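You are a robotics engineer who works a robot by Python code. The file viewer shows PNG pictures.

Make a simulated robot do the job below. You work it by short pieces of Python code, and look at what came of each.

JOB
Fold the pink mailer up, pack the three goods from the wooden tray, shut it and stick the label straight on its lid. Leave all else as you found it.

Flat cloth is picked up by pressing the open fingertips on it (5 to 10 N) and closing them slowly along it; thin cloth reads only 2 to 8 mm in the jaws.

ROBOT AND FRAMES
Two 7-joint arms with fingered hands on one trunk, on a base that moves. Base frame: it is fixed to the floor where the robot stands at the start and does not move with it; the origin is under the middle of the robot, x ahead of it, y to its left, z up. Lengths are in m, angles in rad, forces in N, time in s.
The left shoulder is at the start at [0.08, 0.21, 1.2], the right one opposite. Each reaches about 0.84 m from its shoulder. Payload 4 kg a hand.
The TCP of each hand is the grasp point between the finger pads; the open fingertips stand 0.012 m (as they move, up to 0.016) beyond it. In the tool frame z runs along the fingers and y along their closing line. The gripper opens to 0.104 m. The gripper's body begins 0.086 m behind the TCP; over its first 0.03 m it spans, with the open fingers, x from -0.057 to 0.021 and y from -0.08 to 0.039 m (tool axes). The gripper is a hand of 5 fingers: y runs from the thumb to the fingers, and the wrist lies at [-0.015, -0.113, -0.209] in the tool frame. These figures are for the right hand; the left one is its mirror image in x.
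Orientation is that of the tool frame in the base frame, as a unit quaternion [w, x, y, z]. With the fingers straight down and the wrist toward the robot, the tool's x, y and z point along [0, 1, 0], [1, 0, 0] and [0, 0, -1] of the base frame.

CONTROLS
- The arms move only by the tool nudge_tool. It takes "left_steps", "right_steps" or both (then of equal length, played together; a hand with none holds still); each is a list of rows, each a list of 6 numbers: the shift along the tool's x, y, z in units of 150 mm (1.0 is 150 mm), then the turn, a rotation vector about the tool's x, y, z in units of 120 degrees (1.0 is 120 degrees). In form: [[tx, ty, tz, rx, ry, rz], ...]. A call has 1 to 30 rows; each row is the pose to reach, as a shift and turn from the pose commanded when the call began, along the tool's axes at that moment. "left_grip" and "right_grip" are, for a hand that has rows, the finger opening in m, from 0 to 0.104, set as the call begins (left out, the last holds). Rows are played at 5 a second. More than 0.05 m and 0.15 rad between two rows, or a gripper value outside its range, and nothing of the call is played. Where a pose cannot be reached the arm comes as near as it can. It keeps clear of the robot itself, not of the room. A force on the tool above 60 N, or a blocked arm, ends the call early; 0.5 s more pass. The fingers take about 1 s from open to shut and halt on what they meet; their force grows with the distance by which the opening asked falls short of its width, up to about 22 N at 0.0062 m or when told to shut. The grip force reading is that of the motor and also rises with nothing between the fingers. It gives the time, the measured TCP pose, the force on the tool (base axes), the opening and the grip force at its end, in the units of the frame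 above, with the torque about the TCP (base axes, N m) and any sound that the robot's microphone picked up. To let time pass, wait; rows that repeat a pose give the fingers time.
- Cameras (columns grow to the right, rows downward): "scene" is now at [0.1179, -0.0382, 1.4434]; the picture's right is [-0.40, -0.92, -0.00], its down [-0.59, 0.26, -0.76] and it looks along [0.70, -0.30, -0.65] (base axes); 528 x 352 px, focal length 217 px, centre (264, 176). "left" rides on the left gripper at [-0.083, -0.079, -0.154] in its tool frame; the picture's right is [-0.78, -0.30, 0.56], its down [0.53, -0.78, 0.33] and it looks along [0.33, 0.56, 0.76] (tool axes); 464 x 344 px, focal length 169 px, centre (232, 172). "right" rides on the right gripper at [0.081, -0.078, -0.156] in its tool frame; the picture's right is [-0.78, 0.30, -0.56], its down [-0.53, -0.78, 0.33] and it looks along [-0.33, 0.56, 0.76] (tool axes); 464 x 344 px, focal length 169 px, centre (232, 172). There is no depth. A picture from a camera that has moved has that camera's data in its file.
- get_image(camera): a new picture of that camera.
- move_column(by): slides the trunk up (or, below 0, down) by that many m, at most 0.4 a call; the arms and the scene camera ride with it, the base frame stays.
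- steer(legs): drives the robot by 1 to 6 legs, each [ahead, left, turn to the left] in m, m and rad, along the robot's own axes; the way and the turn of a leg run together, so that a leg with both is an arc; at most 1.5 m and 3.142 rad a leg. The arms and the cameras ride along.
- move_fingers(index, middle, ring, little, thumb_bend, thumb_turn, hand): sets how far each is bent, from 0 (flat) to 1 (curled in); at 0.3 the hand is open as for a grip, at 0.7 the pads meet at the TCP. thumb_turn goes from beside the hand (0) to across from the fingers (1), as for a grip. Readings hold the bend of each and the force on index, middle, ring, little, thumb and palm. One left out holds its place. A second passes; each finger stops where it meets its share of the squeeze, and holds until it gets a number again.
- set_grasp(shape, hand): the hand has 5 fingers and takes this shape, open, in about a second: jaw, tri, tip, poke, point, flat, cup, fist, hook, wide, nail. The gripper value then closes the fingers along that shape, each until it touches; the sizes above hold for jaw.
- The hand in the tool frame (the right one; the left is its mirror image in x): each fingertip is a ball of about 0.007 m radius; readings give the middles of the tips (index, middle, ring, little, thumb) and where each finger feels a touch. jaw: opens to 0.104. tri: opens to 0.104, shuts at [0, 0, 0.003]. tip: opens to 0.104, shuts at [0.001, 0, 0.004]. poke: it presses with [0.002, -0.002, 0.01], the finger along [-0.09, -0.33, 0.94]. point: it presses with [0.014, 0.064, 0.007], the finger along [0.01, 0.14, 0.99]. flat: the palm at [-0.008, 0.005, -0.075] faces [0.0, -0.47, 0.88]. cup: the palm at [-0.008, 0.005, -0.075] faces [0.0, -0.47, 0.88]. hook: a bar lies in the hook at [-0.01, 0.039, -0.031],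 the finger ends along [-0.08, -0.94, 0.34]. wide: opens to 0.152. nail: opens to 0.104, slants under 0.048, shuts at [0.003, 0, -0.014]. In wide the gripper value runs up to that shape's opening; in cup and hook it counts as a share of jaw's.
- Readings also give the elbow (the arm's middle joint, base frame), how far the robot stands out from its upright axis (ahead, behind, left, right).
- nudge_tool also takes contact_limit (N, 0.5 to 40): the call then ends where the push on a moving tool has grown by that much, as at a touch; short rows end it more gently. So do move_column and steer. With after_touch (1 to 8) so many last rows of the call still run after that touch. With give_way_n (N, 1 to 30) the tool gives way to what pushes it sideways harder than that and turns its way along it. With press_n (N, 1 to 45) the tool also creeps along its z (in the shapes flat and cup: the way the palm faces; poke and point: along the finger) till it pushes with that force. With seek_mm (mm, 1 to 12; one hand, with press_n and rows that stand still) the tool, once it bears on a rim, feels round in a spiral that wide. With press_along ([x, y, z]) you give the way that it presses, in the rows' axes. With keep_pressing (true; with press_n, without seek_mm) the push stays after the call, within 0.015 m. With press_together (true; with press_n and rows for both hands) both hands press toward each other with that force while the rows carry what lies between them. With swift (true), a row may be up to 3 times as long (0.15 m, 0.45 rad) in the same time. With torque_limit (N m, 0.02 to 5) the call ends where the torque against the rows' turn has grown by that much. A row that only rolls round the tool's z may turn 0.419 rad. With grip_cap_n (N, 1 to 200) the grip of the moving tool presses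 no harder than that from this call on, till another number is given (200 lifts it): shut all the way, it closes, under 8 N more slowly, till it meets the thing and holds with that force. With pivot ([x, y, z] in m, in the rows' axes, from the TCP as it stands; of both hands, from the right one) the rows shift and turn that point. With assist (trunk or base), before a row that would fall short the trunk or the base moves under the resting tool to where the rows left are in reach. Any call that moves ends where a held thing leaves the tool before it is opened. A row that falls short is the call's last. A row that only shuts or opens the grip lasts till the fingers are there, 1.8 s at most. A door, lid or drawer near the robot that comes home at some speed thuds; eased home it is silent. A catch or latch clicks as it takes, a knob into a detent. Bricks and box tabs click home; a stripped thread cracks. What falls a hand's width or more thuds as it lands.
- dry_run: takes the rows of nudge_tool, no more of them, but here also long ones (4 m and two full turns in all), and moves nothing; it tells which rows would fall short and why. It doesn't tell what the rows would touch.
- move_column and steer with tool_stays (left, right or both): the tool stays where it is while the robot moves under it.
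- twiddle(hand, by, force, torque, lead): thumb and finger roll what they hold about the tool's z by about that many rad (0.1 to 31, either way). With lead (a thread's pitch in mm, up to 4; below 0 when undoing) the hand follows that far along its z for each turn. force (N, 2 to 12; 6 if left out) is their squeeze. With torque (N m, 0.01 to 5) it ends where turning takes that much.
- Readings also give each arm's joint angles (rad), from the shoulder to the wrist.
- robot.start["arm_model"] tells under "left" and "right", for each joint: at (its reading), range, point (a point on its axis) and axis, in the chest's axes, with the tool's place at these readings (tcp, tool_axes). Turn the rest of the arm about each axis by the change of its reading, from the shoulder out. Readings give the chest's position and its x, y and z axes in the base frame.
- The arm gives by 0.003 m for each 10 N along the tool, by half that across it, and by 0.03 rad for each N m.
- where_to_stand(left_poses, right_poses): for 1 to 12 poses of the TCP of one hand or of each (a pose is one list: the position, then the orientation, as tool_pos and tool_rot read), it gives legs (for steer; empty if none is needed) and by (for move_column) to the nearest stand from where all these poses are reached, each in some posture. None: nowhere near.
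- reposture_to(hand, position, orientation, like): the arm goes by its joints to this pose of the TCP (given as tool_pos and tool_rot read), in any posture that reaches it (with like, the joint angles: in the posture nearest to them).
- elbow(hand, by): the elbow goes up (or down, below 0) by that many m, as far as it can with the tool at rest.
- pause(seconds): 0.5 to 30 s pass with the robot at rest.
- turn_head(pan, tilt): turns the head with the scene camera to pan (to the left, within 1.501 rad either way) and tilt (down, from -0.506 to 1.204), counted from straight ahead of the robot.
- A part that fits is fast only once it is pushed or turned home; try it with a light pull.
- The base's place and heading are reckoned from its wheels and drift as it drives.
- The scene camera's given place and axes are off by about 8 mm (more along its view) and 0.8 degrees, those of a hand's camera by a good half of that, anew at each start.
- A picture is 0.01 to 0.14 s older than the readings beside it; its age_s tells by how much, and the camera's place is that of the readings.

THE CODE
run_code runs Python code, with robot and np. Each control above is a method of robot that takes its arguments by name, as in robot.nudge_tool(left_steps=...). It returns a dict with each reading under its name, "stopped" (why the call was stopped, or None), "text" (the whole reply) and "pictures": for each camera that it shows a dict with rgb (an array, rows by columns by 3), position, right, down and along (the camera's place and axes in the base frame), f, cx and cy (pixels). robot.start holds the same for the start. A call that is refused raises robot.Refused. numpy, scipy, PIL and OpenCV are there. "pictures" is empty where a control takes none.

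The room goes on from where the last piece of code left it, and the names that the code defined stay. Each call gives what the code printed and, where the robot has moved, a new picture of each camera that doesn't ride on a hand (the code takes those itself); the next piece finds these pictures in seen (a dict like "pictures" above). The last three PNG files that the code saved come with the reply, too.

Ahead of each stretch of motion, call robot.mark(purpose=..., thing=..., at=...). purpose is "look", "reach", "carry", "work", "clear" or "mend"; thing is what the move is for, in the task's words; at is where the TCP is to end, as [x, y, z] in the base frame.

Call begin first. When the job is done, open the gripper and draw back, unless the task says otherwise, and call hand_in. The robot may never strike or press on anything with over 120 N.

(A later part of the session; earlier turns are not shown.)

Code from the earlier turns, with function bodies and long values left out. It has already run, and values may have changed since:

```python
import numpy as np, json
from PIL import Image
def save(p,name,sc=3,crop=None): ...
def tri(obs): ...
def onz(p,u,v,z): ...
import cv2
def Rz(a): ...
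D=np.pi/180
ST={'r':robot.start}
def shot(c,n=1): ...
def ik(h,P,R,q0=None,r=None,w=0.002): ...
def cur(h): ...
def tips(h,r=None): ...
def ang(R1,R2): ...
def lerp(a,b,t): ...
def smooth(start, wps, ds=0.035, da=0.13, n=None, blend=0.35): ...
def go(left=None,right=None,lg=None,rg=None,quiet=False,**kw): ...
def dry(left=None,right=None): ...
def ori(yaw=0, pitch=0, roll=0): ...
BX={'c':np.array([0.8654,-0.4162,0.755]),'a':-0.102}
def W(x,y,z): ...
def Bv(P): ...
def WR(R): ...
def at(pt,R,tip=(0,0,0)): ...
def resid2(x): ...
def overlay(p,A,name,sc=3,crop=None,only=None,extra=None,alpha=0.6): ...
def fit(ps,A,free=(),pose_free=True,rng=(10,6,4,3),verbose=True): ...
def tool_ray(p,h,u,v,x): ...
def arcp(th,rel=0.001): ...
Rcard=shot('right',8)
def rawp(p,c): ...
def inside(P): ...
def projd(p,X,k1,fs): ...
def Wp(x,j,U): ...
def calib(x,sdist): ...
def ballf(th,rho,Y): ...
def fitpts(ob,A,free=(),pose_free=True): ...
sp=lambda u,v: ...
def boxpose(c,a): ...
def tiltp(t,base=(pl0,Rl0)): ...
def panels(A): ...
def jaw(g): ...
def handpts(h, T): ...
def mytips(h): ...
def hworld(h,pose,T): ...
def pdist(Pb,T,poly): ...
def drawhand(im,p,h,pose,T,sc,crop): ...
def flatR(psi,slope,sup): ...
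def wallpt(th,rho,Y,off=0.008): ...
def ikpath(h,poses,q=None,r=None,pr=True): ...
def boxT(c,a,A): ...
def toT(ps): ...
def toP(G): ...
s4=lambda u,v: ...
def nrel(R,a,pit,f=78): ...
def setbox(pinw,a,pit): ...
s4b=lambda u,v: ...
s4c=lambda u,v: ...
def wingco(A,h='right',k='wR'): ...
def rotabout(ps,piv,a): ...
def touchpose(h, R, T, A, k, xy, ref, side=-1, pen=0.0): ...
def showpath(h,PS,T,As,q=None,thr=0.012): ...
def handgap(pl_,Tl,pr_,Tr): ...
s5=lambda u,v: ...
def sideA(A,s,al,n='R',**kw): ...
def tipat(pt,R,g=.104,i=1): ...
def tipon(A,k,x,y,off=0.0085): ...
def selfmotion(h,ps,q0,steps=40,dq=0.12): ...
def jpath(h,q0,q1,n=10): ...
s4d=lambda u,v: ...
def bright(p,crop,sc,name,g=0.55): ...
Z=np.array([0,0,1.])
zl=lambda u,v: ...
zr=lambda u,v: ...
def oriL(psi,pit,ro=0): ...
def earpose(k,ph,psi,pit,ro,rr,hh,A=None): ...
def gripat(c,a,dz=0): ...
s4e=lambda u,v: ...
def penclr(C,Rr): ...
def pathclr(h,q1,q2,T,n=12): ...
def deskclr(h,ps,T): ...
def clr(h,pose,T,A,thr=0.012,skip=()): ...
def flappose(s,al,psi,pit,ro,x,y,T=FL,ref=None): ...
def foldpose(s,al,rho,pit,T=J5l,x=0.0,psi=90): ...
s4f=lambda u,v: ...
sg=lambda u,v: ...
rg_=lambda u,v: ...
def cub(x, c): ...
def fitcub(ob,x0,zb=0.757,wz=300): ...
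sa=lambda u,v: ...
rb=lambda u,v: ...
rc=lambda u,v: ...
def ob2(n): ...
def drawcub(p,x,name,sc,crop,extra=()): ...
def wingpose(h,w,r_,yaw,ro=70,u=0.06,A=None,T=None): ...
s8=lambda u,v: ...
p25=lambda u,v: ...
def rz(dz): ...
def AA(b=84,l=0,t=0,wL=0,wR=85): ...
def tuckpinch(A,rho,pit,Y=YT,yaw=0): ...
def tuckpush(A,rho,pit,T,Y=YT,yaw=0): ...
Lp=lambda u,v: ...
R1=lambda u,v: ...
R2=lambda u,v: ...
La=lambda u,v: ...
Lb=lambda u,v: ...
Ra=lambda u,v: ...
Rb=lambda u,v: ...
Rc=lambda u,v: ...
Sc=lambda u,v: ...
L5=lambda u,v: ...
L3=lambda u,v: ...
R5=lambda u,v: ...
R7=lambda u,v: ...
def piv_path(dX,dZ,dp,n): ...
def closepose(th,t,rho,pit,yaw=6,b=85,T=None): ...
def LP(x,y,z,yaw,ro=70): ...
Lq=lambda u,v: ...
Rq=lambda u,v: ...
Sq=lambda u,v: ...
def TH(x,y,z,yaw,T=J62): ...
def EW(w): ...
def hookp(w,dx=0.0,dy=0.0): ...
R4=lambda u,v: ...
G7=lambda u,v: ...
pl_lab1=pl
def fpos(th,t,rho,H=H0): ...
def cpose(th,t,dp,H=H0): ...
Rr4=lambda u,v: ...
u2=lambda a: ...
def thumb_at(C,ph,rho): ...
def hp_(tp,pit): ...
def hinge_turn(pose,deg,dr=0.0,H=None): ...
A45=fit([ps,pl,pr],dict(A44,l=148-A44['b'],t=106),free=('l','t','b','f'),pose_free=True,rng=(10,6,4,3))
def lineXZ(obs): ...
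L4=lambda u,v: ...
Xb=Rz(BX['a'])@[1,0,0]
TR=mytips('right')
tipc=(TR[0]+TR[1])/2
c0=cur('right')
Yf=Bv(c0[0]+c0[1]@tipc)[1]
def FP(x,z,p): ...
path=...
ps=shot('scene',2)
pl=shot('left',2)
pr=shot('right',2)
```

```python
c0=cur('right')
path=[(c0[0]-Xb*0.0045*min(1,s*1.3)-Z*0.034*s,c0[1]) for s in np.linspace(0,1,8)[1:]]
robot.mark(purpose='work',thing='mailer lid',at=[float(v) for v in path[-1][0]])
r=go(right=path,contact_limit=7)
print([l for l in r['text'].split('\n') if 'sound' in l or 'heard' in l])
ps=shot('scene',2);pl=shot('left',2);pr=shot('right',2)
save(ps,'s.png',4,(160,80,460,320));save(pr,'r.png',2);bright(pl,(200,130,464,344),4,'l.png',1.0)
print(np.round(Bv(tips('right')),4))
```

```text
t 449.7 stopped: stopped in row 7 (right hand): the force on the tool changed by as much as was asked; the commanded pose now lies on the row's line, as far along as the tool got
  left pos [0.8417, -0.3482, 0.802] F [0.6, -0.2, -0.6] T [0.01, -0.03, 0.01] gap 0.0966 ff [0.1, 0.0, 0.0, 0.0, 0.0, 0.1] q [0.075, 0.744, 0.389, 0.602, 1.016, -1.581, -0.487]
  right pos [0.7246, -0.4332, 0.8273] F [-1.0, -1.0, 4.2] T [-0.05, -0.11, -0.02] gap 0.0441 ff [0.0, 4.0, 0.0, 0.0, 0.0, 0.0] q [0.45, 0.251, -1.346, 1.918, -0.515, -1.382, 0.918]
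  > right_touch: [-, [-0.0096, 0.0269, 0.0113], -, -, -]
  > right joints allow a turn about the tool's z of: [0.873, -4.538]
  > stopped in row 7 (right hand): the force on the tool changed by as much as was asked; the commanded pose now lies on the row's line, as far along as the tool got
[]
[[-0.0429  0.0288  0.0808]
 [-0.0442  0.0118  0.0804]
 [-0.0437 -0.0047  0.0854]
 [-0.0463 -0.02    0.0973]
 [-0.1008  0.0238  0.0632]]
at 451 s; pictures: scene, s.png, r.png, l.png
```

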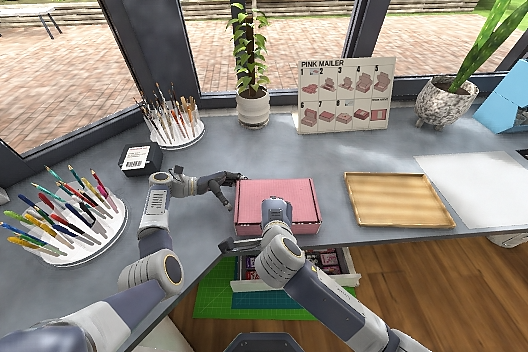

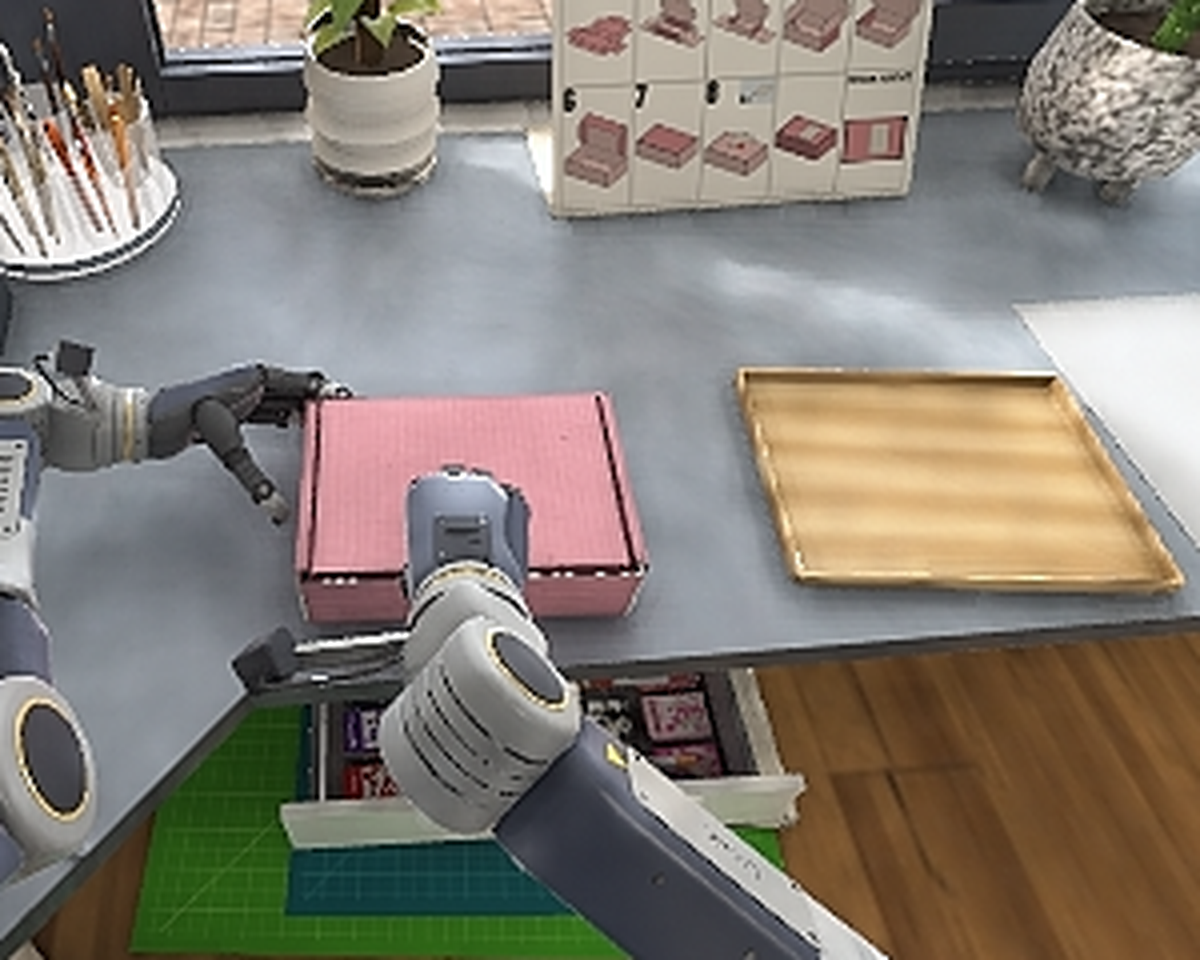

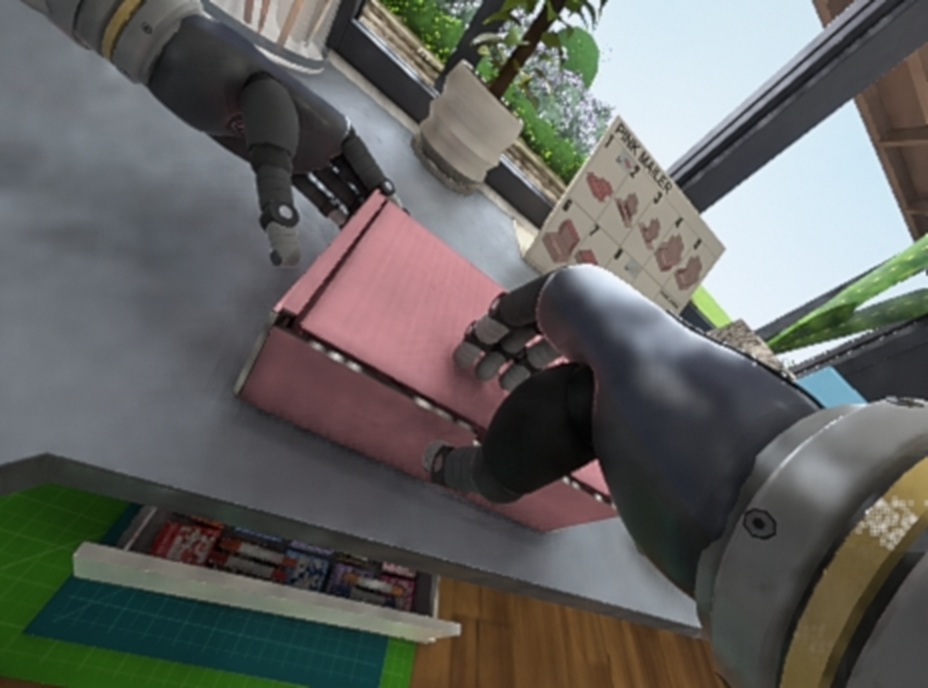

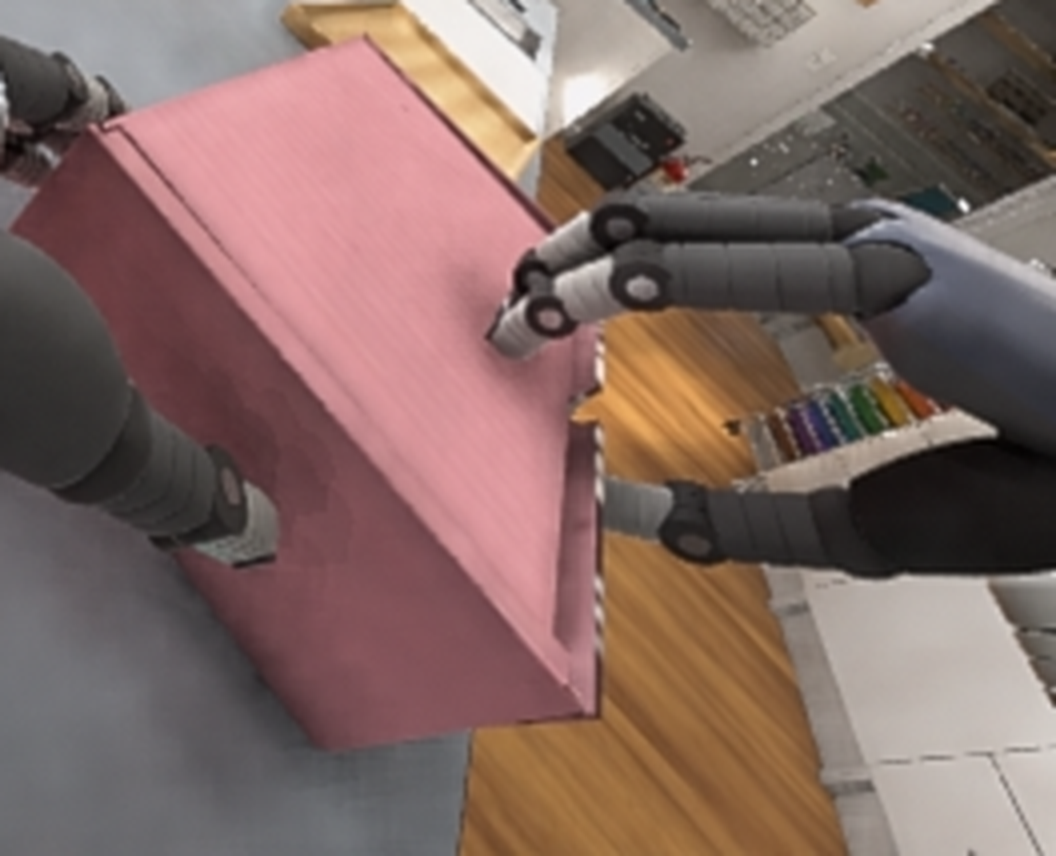

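```python
ps=shot('scene',6)
bright(ps,(110,135,170,185),16,'s.png',1.0)
bright(pl_lab1,(0,10,120,115),9,'l.png',1.0)
print(type(Rcard), getattr(Rcard,'shape',None) if not isinstance(Rcard,dict) else Rcard.keys())
if isinstance(Rcard,dict): save(Rcard,'c.png',2)
else: Image.fromarray(np.uint8(np.clip(Rcard,0,255))).save('c.png')
```

```text
<class 'dict'> dict_keys(['position', 'right', 'down', 'along', 'f', 'cx', 'cy', 'age_s', 'rgb'])
at 455 s; pictures: s.png, l.png, c.png
```

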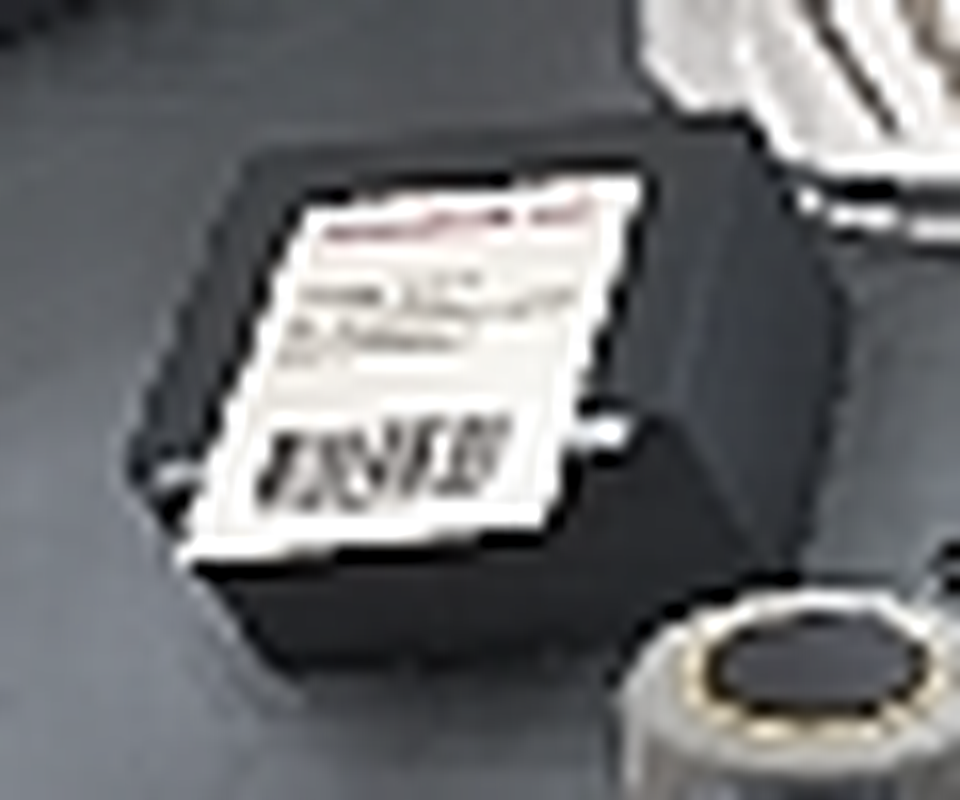

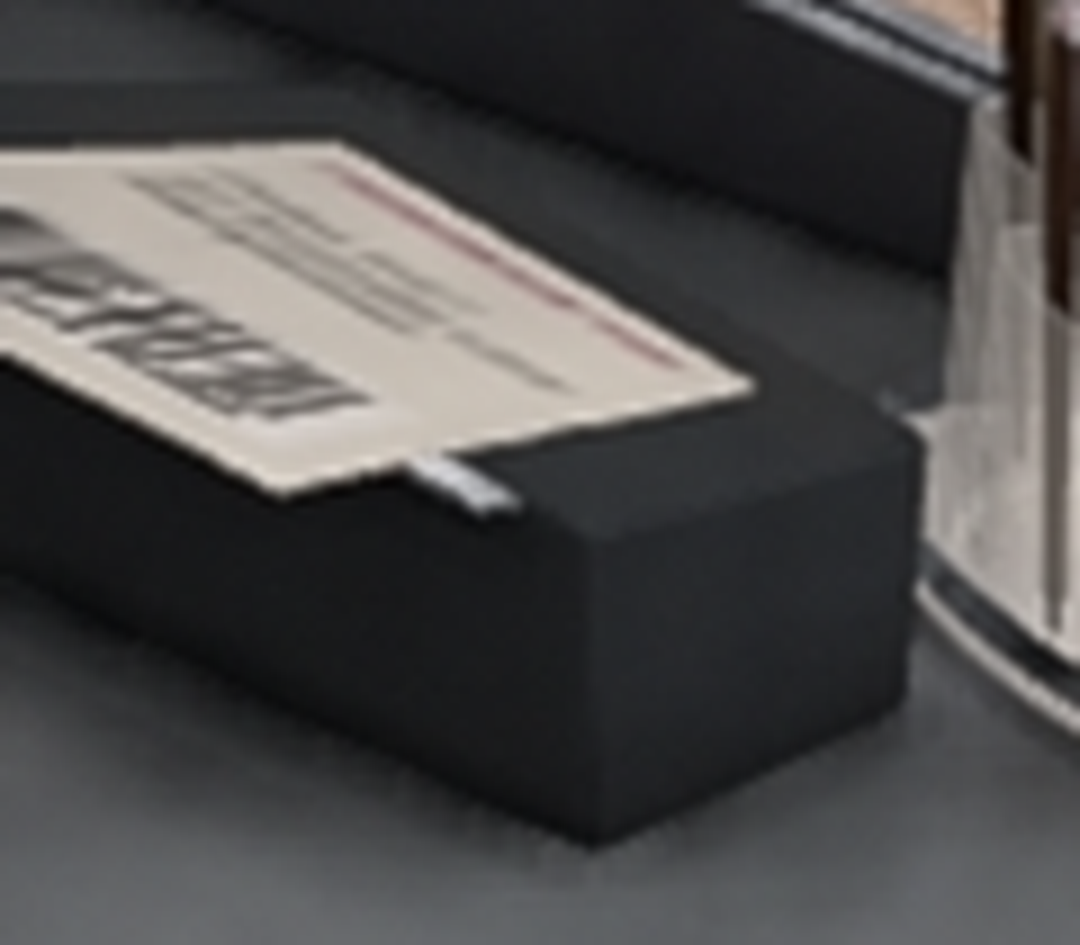

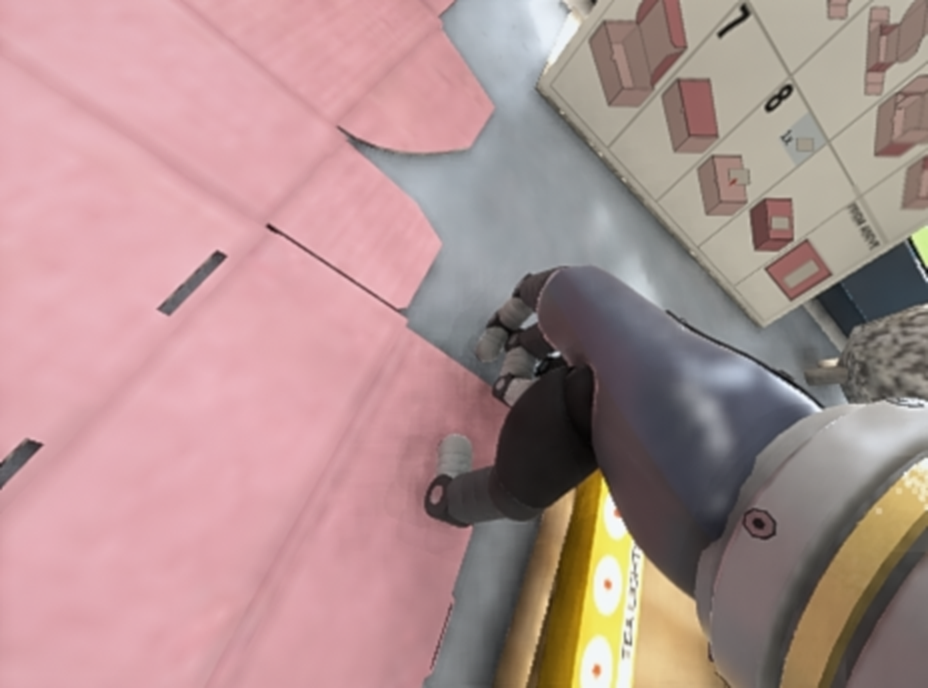

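```python
im=Rcard['rgb']
bright(Rcard,(340,50,464,170),9,'c0.png',1.0)
S16=lambda u,v:(110+u/16,135+v/16);L9=lambda u,v:(u/9,10+v/9)
cs={'nearR':((545,528),(282,497)),'farR':((642,177),(755,385)),'farL':((306,208),(338,142))}
LB={}
for k,(a,b) in cs.items():
    x,res=tri([(ps,*S16(*a)),(pl_lab1,*L9(*b))]);LB[k]=x;print(k,np.round(x,4),res)
for k,(a,b) in {'dispTopNR':((655,410),(590,545)),'dispBotNR':((790,590),(595,852)),'dispTopFR':((748,112),(922,438)),'barR':((625,432),(505,505))}.items():
    x,res=tri([(ps,*S16(*a)),(pl_lab1,*L9(*b))]);print(k,np.round(x,4),res)
print('nearL',np.round(onz(ps,*S16(178,562),LB['nearR'][2]),4))
```

```text
nearR [ 0.9679 -0.0158  0.8243] [0.0004 0.0004]
farR [ 1.0827 -0.0067  0.8261] [0.0006 0.0006]
farL [1.0789 0.0712 0.825 ] [0.0005 0.0005]
dispTopNR [ 1.0208 -0.0199  0.8088] [0.0005 0.0005]
dispBotNR [ 1.0132 -0.0289  0.7473] [0.0041 0.0041]
dispTopFR [ 1.1107 -0.0237  0.822 ] [0.0002 0.0002]
barR [ 0.9969 -0.0255  0.8246] [0. 0.]
nearL [0.9643 0.0613 0.8243]
at 455 s; pictures: c0.png
```

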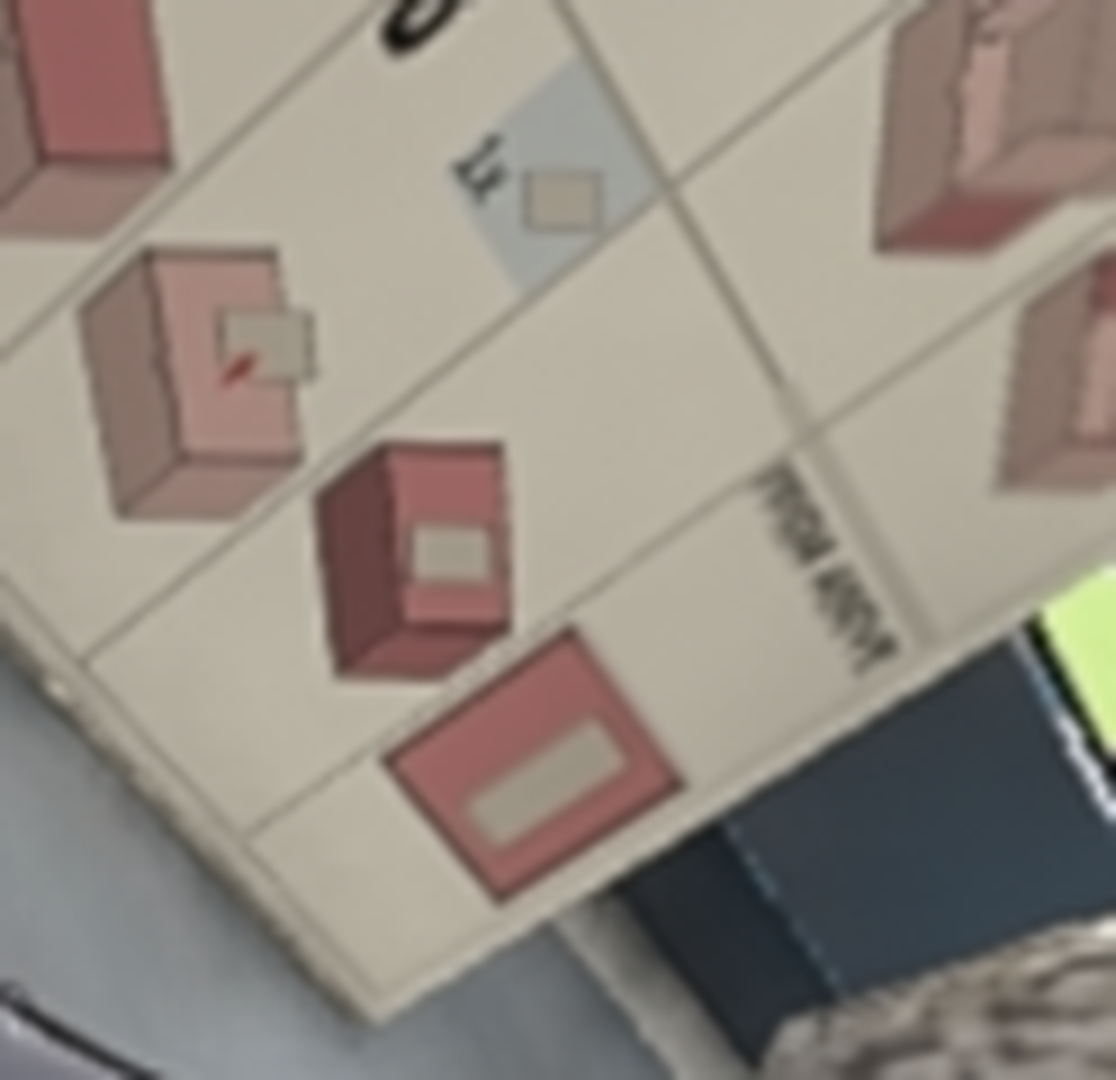

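```python
src=np.float32([(572,625),(688,785),(500,905),(383,763)]);dst=np.float32([(0.081,0.1255),(0.081,-0.1255),(-0.081,-0.1255),(-0.081,0.1255)])
Hm=cv2.getPerspectiveTransform(src,dst);lab=cv2.perspectiveTransform(np.float32([[(595,715),(632,765),(497,850),(462,805)]]),Hm)[0];print(np.round(lab,4),lab.mean(0))
Hs=cv2.getPerspectiveTransform(src,np.float32([(150,200),(650,200),(650,523),(150,523)]))
im=np.array(Image.open('c0.png').convert('RGB'));Image.fromarray(cv2.warpPerspective(im,Hs,(800,700))).save('c1.png')
pl=shot('left',2);pr=shot('right',2)
A46=fit([ps,pl,pr],dict(A45,l=95,b=87,t=88,f=88,wL=90,wR=90),free=('b','f'),pose_free=True,rng=(8,5,3))
overlay(ps,A46,'s.png',6,(220,160,340,250),only=('l','f','b','sL','sR'))
```

```text
[[ 0.0583  0.0181]
 [ 0.0583 -0.0626]
 [-0.0559 -0.0579]
 [-0.0551  0.0198]] [ 0.0014 -0.0206]
fit [ 0.795  -0.4615  0.7515] -3.21 {'b': 86.6, 'f': 86.7} n [356, 252, 207] med 0.64
at 457 s; pictures: c1.png, s.png
```

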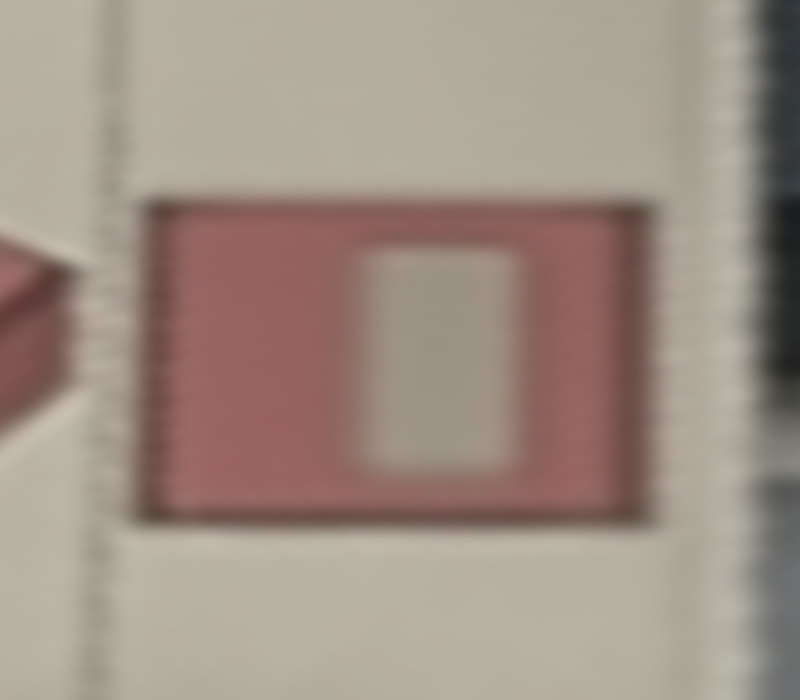

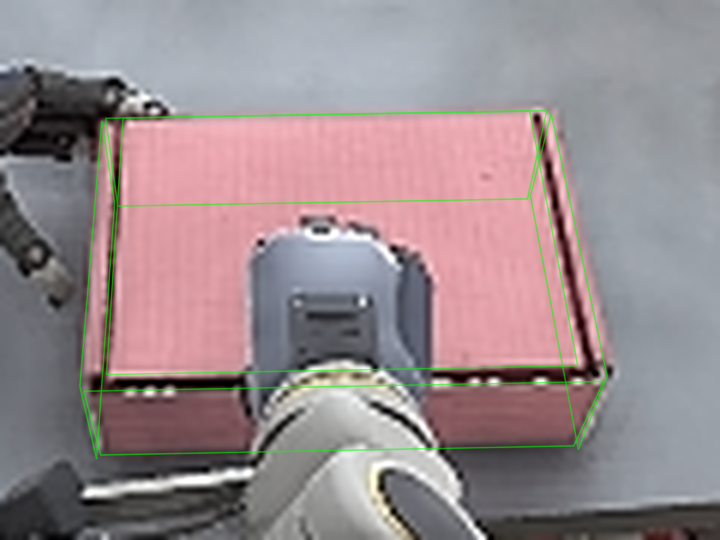

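```python
Xb=Rz(BX['a'])@[1,0,0];Yb=Rz(BX['a'])@[0,1,0]
LY=3.3*D;LN=np.array([0.9661,0.0228,0.8243]);ul=Rz(LY)@[1,0,0];vl=Rz(LY)@[0,1,0]
J30=jaw(0.03)
def armpts(h,pose,T,J):
    C,Rr,N=hworld(h,pose,T);return np.r_[C,[J[3]+(J[5]-J[3])*s for s in(0,.25,.5,.75,1)]],np.r_[Rr,[0.05,0.05,0.047,0.045,0.045]]
for dy in (0.0,-0.015):
 for p in (50,60):
  for ro in (15,25,35,45):
    R=Rz(LY)@ori(0,p,ro);P=LN+ul*0.013+vl*dy-R@np.array([0,0,0.0035])
    q,e,J=ik('left',P,R,np.array([-0.3,0.3,0.3,1.5,0.0,-0.7,0.0]));C,Rr=armpts('left',(P,R),J30,J)
    # placing pose: label tilted 16 deg instead of (90-p)
    R2=WR(ori(0,p+(90-p-16)*0,ro));P2=W(-0.043,-0.021+dy,0.078+0.03)
    q2,e2,J2=ik('left',P2,R2,np.array([-0.8,0.0,0.0,1.5,0.0,-0.7,0.0]))
    print(dy,p,ro,'pen',round(penclr(C,Rr),3),'desk',round((C[:,2]-Rr).min()-0.751,3),np.round(q,2),round(e,3),'| place',np.round(q2,2),round(e2,3),np.round(J2[3],2),np.round(J2[5],2))
bright(ps,(0,130,180,290),6,'s.png',1.0)
```

```text
0.0 50 15 pen -0.024 desk 0.048 [ 0.67  0.44 -0.37  1.09 -0.08  0.03  0.07] 0.0 | place [-0.88  0.29 -0.25  1.38 -1.45 -1.36  1.3 ] 0.0 [ 0.41 -0.23  0.86] [ 0.52 -0.51  0.91]
0.0 50 25 pen 0.002 desk 0.047 [ 0.07  0.45  0.47  1.07 -0.22  0.09 -0.25] 0.0 | place [-0.88  0.41 -0.31  1.21 -1.44 -1.54  1.26] 0.0 [ 0.43 -0.26  0.87] [ 0.52 -0.54  0.9 ]
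0.0 50 35 pen 0.024 desk 0.045 [-0.23  0.57  0.94  1.01 -0.15  0.24 -0.69] 0.0 | place [-0.88  0.54 -0.39  1.02 -1.41 -1.71  1.24] 0.0 [ 0.45 -0.29  0.88] [ 0.53 -0.58  0.89]
0.0 50 45 pen 0.043 desk 0.03 [ 0.44  0.53 -0.48  0.88 -1.72 -0.73  1.53] 0.0 | place [-0.89  0.68 -0.48  0.77 -1.32 -1.86  1.25] 0.0 [ 0.48 -0.32  0.91] [ 0.55 -0.61  0.87]
0.0 60 15 pen -0.024 desk 0.035 [ 0.41  0.42  0.07  0.96 -0.39  0.35  0.22] 0.0 | place [-0.82  0.27 -0.34  1.27 -1.63 -1.39  1.51] 0.0 [ 0.41 -0.22  0.86] [ 0.51 -0.51  0.86]
0.0 60 25 pen 0.0 desk 0.03 [ 0.1   0.44  0.45  0.94 -0.16  0.38 -0.25] 0.0 | place [-0.83  0.41 -0.42  1.1  -1.57 -1.59  1.45] 0.0 [ 0.44 -0.25  0.87] [ 0.52 -0.54  0.86]
0.0 60 35 pen 0.022 desk 0.021 [-0.09  0.52  0.71  0.87 -0.01  0.5  -0.63] 0.0 | place [-0.85  0.55 -0.5   0.89 -1.48 -1.77  1.42] 0.0 [ 0.46 -0.29  0.89] [ 0.53 -0.58  0.85]
0.0 60 45 pen 0.037 desk 0.011 [-0.14  0.6   0.81  0.73  0.09  0.7  -0.9 ] 0.0 | place [-0.89  0.71 -0.59  0.62 -1.33 -1.93  1.44] 0.0 [ 0.48 -0.32  0.91] [ 0.55 -0.61  0.84]
-0.015 50 15 pen -0.009 desk 0.048 [ 0.57  0.42 -0.25  1.11 -0.08  0.02  0.01] 0.0 | place [-0.89  0.33 -0.27  1.33 -1.43 -1.39  1.32] 0.0 [ 0.42 -0.24  0.86] [ 0.52 -0.52  0.91]
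-0.015 50 25 pen 0.017 desk 0.047 [-0.03  0.45  0.58  1.09 -0.21  0.09 -0.31] 0.0 | place [-0.89  0.46 -0.34  1.15 -1.42 -1.57  1.28] 0.0 [ 0.44 -0.27  0.87] [ 0.52 -0.56  0.9 ]
-0.015 50 35 pen 0.038 desk 0.045 [-0.29  0.58  1.    1.01 -0.13  0.25 -0.73] 0.0 | place [-0.9   0.59 -0.42  0.94 -1.37 -1.74  1.26] 0.0 [ 0.46 -0.3   0.89] [ 0.53 -0.59  0.89]
-0.015 50 45 pen 0.055 desk 0.03 [-0.33  0.66  1.1   0.88  0.02  0.47 -1.08] 0.0 | place [-0.92  0.74 -0.52  0.68 -1.26 -1.88  1.28] 0.0 [ 0.48 -0.33  0.92] [ 0.55 -0.62  0.87]
-0.015 60 15 pen -0.009 desk 0.035 [ 0.35  0.4   0.12  0.98 -0.35  0.34  0.16] 0.0 | place [-0.83  0.32 -0.38  1.21 -1.6  -1.42  1.52] 0.0 [ 0.42 -0.23  0.86] [ 0.51 -0.52  0.86]
-0.015 60 25 pen 0.014 desk 0.03 [ 0.03  0.44  0.5   0.96 -0.12  0.38 -0.31] 0.0 | place [-0.85  0.46 -0.45  1.03 -1.53 -1.62  1.46] 0.0 [ 0.45 -0.27  0.87] [ 0.52 -0.56  0.86]
-0.015 60 35 pen 0.035 desk 0.021 [-0.15  0.52  0.76  0.88  0.02  0.51 -0.67] 0.0 | place [-0.88  0.61 -0.53  0.81 -1.43 -1.8   1.45] 0.0 [ 0.47 -0.3   0.9 ] [ 0.53 -0.59  0.85]
-0.015 60 45 pen 0.049 desk 0.011 [-0.19  0.61  0.84  0.73  0.12  0.71 -0.93] 0.0 | place [-0.93  0.78 -0.63  0.51 -1.24 -1.94  1.49] 0.0 [ 0.49 -0.34  0.93] [ 0.55 -0.62  0.84]
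at 457 s; pictures: s.png
```

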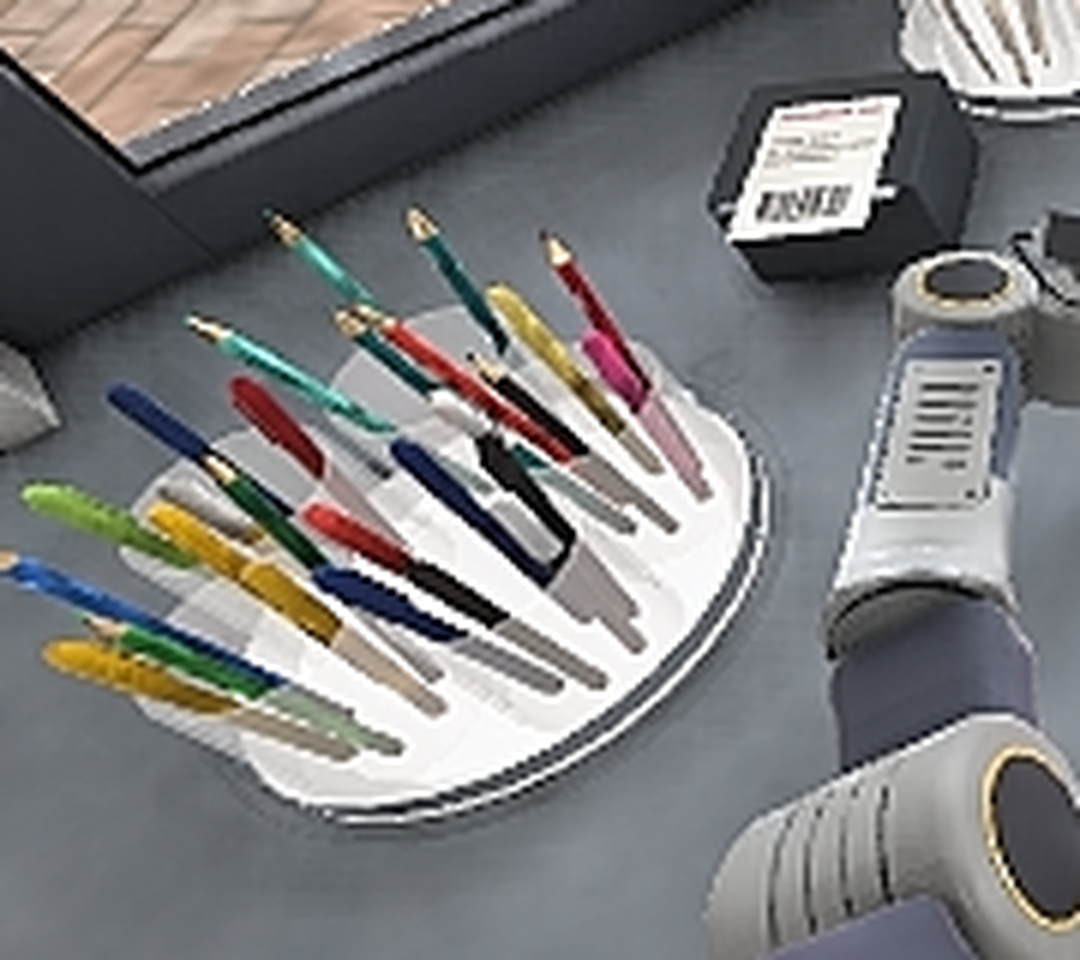

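```python
RG=Rz(LY)@ori(0,57,28);PG=LN+ul*0.014-vl*0.012-RG@np.array([0,0,0.0035])
appr=np.array([np.cos(30*D),np.sin(30*D),0])
preL=(PG-appr*0.055+Z*0.004,RG)
WO=np.array([0.015,-0.113,-0.209])
c0=cur('left');c1=(c0[0]+Xb*0.015+Yb*0.012+Z*0.03,c0[1])
w1=c1[0]+c1[1]@WO;w2=preL[0]+preL[1]@WO;print(np.round(w1,3),np.round(w2,3),ang(c1[1],preL[1])/D)
n=19;PL=[(c0[0]+Xb*0.010+Yb*0.006+Z*0.008,c0[1])]
for s in np.linspace(0,1,n+1)[1:]:
    R=lerp(c1,preL,s)[1];w=w1+(w2-w1)*s+Z*0.035*np.sin(np.pi*s)+np.array([-0.02,-0.03,0])*np.sin(np.pi*s);PL.append((w-R@WO,R))
q=np.array(ST['r']['left_joint angles']);prev=c0
def dispclr(C,Rr):
    lo=np.array([0.96,-0.04,0.75]);hi=np.array([1.12,0.09,0.827]);return (np.linalg.norm(np.maximum(0,np.maximum(lo-C,C-hi)),axis=1)-Rr).min()
for i,w in enumerate(PL):
    T=jaw(max(0.03,0.104-0.021*(i+1)));q,e,J=ik('left',w[0],w[1],q);C,Rr=armpts('left',w,T,J)
    print(i,np.round(w[0],3),round(np.linalg.norm(w[0]-prev[0]),3),round(ang(w[1],prev[1]),2),clr('left',w,T,A46,0.02),'pen',round(penclr(C,Rr),3),'disp',round(dispclr(C,Rr),3),np.round(q,2),round(e,3));prev=w
r0=cur('right');waitR=at((0.03,-0.15,0.17),ori(75,5,0))
PR=smooth(r0,[(r0[0]+Z*0.05,r0[1]),at((-0.02,-0.05,0.17),ori(35,10,0)),waitR],ds=0.03,da=0.11,blend=0.2);print(len(PR))
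dry(PL,PR)
```

```text
[ 0.864 -0.106  0.889] [ 0.714 -0.115  0.84 ] 127.1844066143769
0 [ 0.852 -0.343  0.81 ] 0.014 0.0 {'b': ('i8', 0), 'l': ('i8', 8), 'efL': ('t8', 17), 'ebL': ('t8', 14), 'sL': ('t8', 11), 'pL': ('i7', 19), 'iL': ('m8', 17), 'wL': ('i7', 13), 'desk': ('l8', 18)} pen 0.077 disp 0.086 [ 0.1   0.8   0.38  0.53  1.   -1.57 -0.5 ] 0.0
1 [ 0.865 -0.337  0.818] 0.017 0.12 {'b': ('i8', 5), 'l': ('i8', 5), 'ebL': ('m8', 10), 'sL': ('t8', 10), 'pL': ('t8', 14), 'iL': ('i8', 13), 'wL': ('i8', 9)} pen 0.075 disp 0.099 [ 0.07  0.76  0.38  0.69  0.98 -1.53 -0.45] 0.0
2 [ 0.874 -0.335  0.806] 0.015 0.12 {'b': ('i8', 5), 'l': ('i8', 14), 'ebL': ('i8', 6), 'sL': ('t8', 6), 'pL': ('i8', 18), 'iL': ('i8', 11), 'wL': ('i8', 9)} pen 0.077 disp 0.112 [ 0.05  0.71  0.37  0.78  0.95 -1.44 -0.45] 0.0
3 [ 0.883 -0.33   0.796] 0.015 0.12 {'b': ('i8', 10), 'ebL': ('i8', 10), 'sL': ('t8', 9), 'iL': ('t8', 16), 'wL': ('i8', 19), 'desk': ('l8', 13)} pen 0.08 disp 0.124 [ 0.03  0.66  0.37  0.86  0.92 -1.35 -0.46] 0.0
4 [ 0.893 -0.323  0.787] 0.015 0.12 {'ebL': ('t8', 18), 'sL': ('t8', 15), 'desk': ('l8', 8)} pen 0.083 disp 0.135 [ 0.01  0.62  0.36  0.93  0.88 -1.27 -0.46] 0.0
5 [ 0.902 -0.312  0.779] 0.016 0.12 {'desk': ('l8', 5)} pen 0.086 disp 0.144 [-0.01  0.58  0.36  1.    0.84 -1.17 -0.47] 0.0
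6 [ 0.912 -0.3    0.773] 0.017 0.12 {'desk': ('r8', 3)} pen 0.089 disp 0.147 [-0.02  0.54  0.35  1.06  0.8  -1.08 -0.47] 0.0
7 [ 0.921 -0.285  0.769] 0.018 0.12 {'desk': ('r8', 2)} pen 0.092 disp 0.144 [-0.04  0.5   0.35  1.11  0.75 -0.99 -0.48] 0.0
8 [ 0.929 -0.267  0.767] 0.019 0.12 {'desk': ('t8', 0)} pen 0.094 disp 0.135 [-0.05  0.47  0.35  1.15  0.7  -0.89 -0.48] 0.0
9 [ 0.937 -0.248  0.765] 0.021 0.12 {'desk': ('t8', -3)} pen 0.095 disp 0.122 [-0.06  0.44  0.35  1.18  0.65 -0.8  -0.49] 0.0
10 [ 0.943 -0.227  0.766] 0.022 0.12 {'desk': ('t8', -3)} pen 0.096 disp 0.108 [-0.07  0.41  0.36  1.21  0.59 -0.7  -0.49] 0.0
11 [ 0.949 -0.205  0.768] 0.023 0.12 {'desk': ('t8', -3)} pen 0.097 disp 0.094 [-0.08  0.39  0.36  1.23  0.53 -0.6  -0.49] 0.0
12 [ 0.953 -0.181  0.771] 0.024 0.12 {'desk': ('t8', 0)} pen 0.096 disp 0.077 [-0.09  0.36  0.38  1.25  0.47 -0.5  -0.49] 0.0
13 [ 0.955 -0.157  0.776] 0.025 0.12 {'desk': ('t8', 3)} pen 0.095 disp 0.06 [-0.1   0.34  0.4   1.26  0.41 -0.39 -0.48] 0.0
14 [ 0.956 -0.133  0.782] 0.025 0.12 {'desk': ('t8', 8)} pen 0.09 disp 0.04 [-0.12  0.32  0.43  1.26  0.33 -0.29 -0.47] 0.0
15 [ 0.955 -0.108  0.79 ] 0.026 0.12 {'desk': ('t8', 14)} pen 0.082 disp 0.019 [-0.16  0.31  0.5   1.26  0.25 -0.18 -0.46] 0.0
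16 [ 0.952 -0.084  0.798] 0.026 0.12 {} pen 0.069 disp 0.004 [-0.22  0.31  0.6   1.26  0.19 -0.07 -0.48] 0.0
17 [ 0.947 -0.061  0.808] 0.026 0.12 {} pen 0.054 disp -0.0 [-0.28  0.31  0.7   1.25  0.16  0.04 -0.52] 0.0
18 [ 0.94  -0.038  0.818] 0.026 0.12 {} pen 0.039 disp -0.001 [-0.32  0.3   0.77  1.24  0.15  0.16 -0.58] 0.0
19 [ 0.931 -0.018  0.83 ] 0.025 0.12 {} pen 0.022 disp 0.015 [-0.33  0.3   0.81  1.22  0.15  0.28 -0.63] 0.0
15
DRY every row is in reach
left fingertips at the last pose, as now bent (base frame): [[0.967, -0.02, 0.877], [0.96, -0.005, 0.881], [0.95, 0.007, 0.887], [0.928, 0.011, 0.898], [0.898, -0.019, 0.779]]
right fingertips at the last pose, as now bent (base frame): [[0.821, -0.583, 0.917], [0.837, -0.587, 0.917], [0.854, -0.593, 0.921], [0.868, -0.597, 0.934], [0.808, -0.642, 0.913]]
at 459 s; pictures: scene
```

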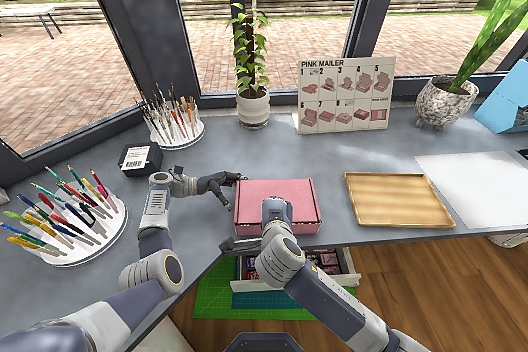

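```python
preL=(PG-appr*0.06+Z*0.004,RG)
pts_=[c0[0],c0[0]+Xb*0.03+Yb*0.02+Z*0.035,np.array([0.895,-0.265,0.885]),np.array([0.905,-0.13,0.875]),preL[0]-appr*0.012-np.array([0,0.03,-0.012]),preL[0]]
sm=smooth((pts_[0],c0[1]),[(p_,c0[1]) for p_ in pts_[1:]],ds=0.02,n=19,blend=0.4)
PL=[(w[0],lerp(c0,preL,np.clip((i-0.5)/17.0,0,1))[1]) for i,w in enumerate(sm)]
q=np.array(ST['r']['left_joint angles']);prev=c0
for i,w in enumerate(PL):
    T=jaw(max(0.03,0.104-0.021*(i+1)));q,e,J=ik('left',w[0],w[1],q);C,Rr=armpts('left',w,T,J);c=clr('left',w,T,A46,0.02)
    print(i,np.round(w[0],3),round(np.linalg.norm(w[0]-prev[0]),3),round(ang(w[1],prev[1]),2),min(c.values(),key=lambda v:v[1]) if c else '','pen',round(penclr(C,Rr),3),'disp',round(dispclr(C,Rr),3),'desk',round((C[:,2]-Rr).min()-0.751,3),np.round(q,2),round(e,3));prev=w
dry(PL,PR)
```

```text
0 [ 0.854 -0.341  0.816] 0.02 0.0 ('i8', 2) pen 0.075 disp 0.085 desk 0.024 [ 0.1   0.81  0.38  0.54  1.   -1.58 -0.49] 0.0
1 [ 0.866 -0.333  0.83 ] 0.02 0.07 ('i8', 6) pen 0.071 disp 0.091 desk 0.039 [ 0.1   0.8   0.38  0.62  0.98 -1.57 -0.44] 0.0
2 [ 0.875 -0.322  0.843] 0.02 0.13 ('m8', 13) pen 0.063 disp 0.116 desk 0.056 [ 0.08  0.75  0.37  0.82  0.95 -1.54 -0.38] 0.0
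3 [ 0.881 -0.306  0.855] 0.02 0.13  pen 0.055 disp 0.142 desk 0.071 [ 0.07  0.7   0.36  0.99  0.9  -1.51 -0.33] 0.0
4 [ 0.886 -0.29   0.866] 0.021 0.13  pen 0.049 disp 0.157 desk 0.088 [ 0.07  0.66  0.35  1.13  0.85 -1.47 -0.29] 0.0
5 [ 0.892 -0.274  0.878] 0.02 0.13  pen 0.048 disp 0.16 desk 0.097 [ 0.07  0.63  0.34  1.26  0.78 -1.43 -0.26] 0.0
6 [ 0.895 -0.256  0.883] 0.019 0.13  pen 0.048 disp 0.156 desk 0.091 [ 0.06  0.59  0.33  1.36  0.72 -1.38 -0.25] 0.0
7 [ 0.897 -0.236  0.883] 0.02 0.13  pen 0.049 disp 0.149 desk 0.084 [ 0.06  0.54  0.33  1.45  0.66 -1.32 -0.26] 0.0
8 [ 0.899 -0.215  0.881] 0.021 0.13  pen 0.053 disp 0.139 desk 0.077 [ 0.06  0.49  0.33  1.53  0.6  -1.24 -0.28] 0.0
9 [ 0.9   -0.195  0.88 ] 0.021 0.13  pen 0.059 disp 0.123 desk 0.07 [ 0.05  0.44  0.33  1.59  0.53 -1.14 -0.3 ] 0.0
10 [ 0.902 -0.174  0.878] 0.021 0.13  pen 0.066 disp 0.108 desk 0.065 [ 0.04  0.38  0.33  1.63  0.47 -1.03 -0.31] 0.0
11 [ 0.903 -0.154  0.877] 0.021 0.13  pen 0.074 disp 0.096 desk 0.06 [ 0.03  0.33  0.33  1.67  0.4  -0.91 -0.32] 0.0
12 [ 0.905 -0.133  0.874] 0.021 0.13  pen 0.074 disp 0.087 desk 0.057 [ 0.01  0.28  0.33  1.68  0.33 -0.77 -0.31] 0.0
13 [ 0.907 -0.114  0.868] 0.02 0.13  pen 0.068 disp 0.073 desk 0.054 [-0.02  0.23  0.34  1.66  0.23 -0.6  -0.29] 0.0
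14 [ 0.91  -0.095  0.859] 0.021 0.13  pen 0.061 disp 0.06 desk 0.052 [-0.06  0.19  0.37  1.62  0.09 -0.42 -0.22] 0.0
15 [ 0.913 -0.077  0.851] 0.021 0.13  pen 0.052 disp 0.048 desk 0.052 [-0.18  0.18  0.49  1.55 -0.16 -0.24 -0.05] 0.0
16 [ 0.916 -0.058  0.843] 0.021 0.13  pen 0.043 disp 0.037 desk 0.057 [-0.56  0.25  0.98  1.46 -0.31 -0.05 -0.07] 0.0
17 [ 0.921 -0.039  0.836] 0.021 0.13  pen 0.034 disp 0.025 desk 0.053 [-0.65  0.34  1.19  1.34 -0.33  0.17 -0.23] 0.0
18 [ 0.926 -0.02   0.83 ] 0.021 0.07  pen 0.023 disp 0.017 desk 0.043 [-0.55  0.38  1.17  1.24 -0.36  0.29 -0.25] 0.0
DRY every row is in reach
left fingertips at the last pose, as now bent (base frame): [[0.962, -0.022, 0.877], [0.955, -0.007, 0.881], [0.946, 0.004, 0.887], [0.924, 0.008, 0.898], [0.893, -0.022, 0.779]]
right fingertips at the last pose, as now bent (base frame): [[0.821, -0.583, 0.917], [0.838, -0.587, 0.917], [0.854, -0.593, 0.921], [0.868, -0.597, 0.934], [0.808, -0.642, 0.913]]
at 462 s; pictures: scene
```

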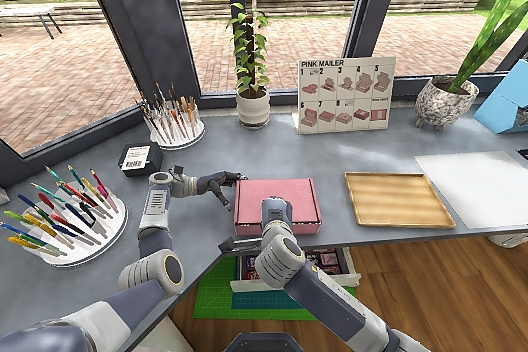

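```python
PL2=[(w[0]+Xb*d,w[1]) for w,d in zip(PL,[0.008,0.010,0.008,0.005,0.002]+[0]*14)]
robot.mark(purpose='reach',thing='label',at=[float(v) for v in preL[0]])
r=go(left=PL2,right=PR,lg=0.03)
ps=shot('scene',3);pl=shot('left',3);pr=shot('right',3)
save(pl,'l.png',2);save(pr,'r.png',2);bright(ps,(215,155,345,250),9,'s.png',1.0)
print(ST['r']['left_elbow'])
```

```text
t 467.1 stopped: None
  left pos [0.925, -0.0207, 0.8283] F [0.1, 0.1, -1.1] T [0.01, -0.03, -0.02] gap 0.03 ff [0.1, 0.0, 0.1, 0.1, 0.0, 0.0] q [-0.648, 0.494, 1.436, 1.255, -0.888, 0.365, 0.12]
  right pos [0.817, -0.6133, 0.9179] F [0.3, -0.1, -0.1] T [-0.01, -0.01, 0.0] gap 0.0443 ff [0.1, 0.0, 0.1, 0.0, 0.1, 0.0] q [0.661, 1.073, -0.84, 1.185, 1.442, -1.6, -1.019]
  > left joints allow a turn about the tool's z of: [0.349, -5.061]
  > right joints allow a turn about the tool's z of: [2.269, -1.222]
[0.4632, -0.2876, 0.888]
at 467 s; pictures: scene, l.png, r.png, s.png
```

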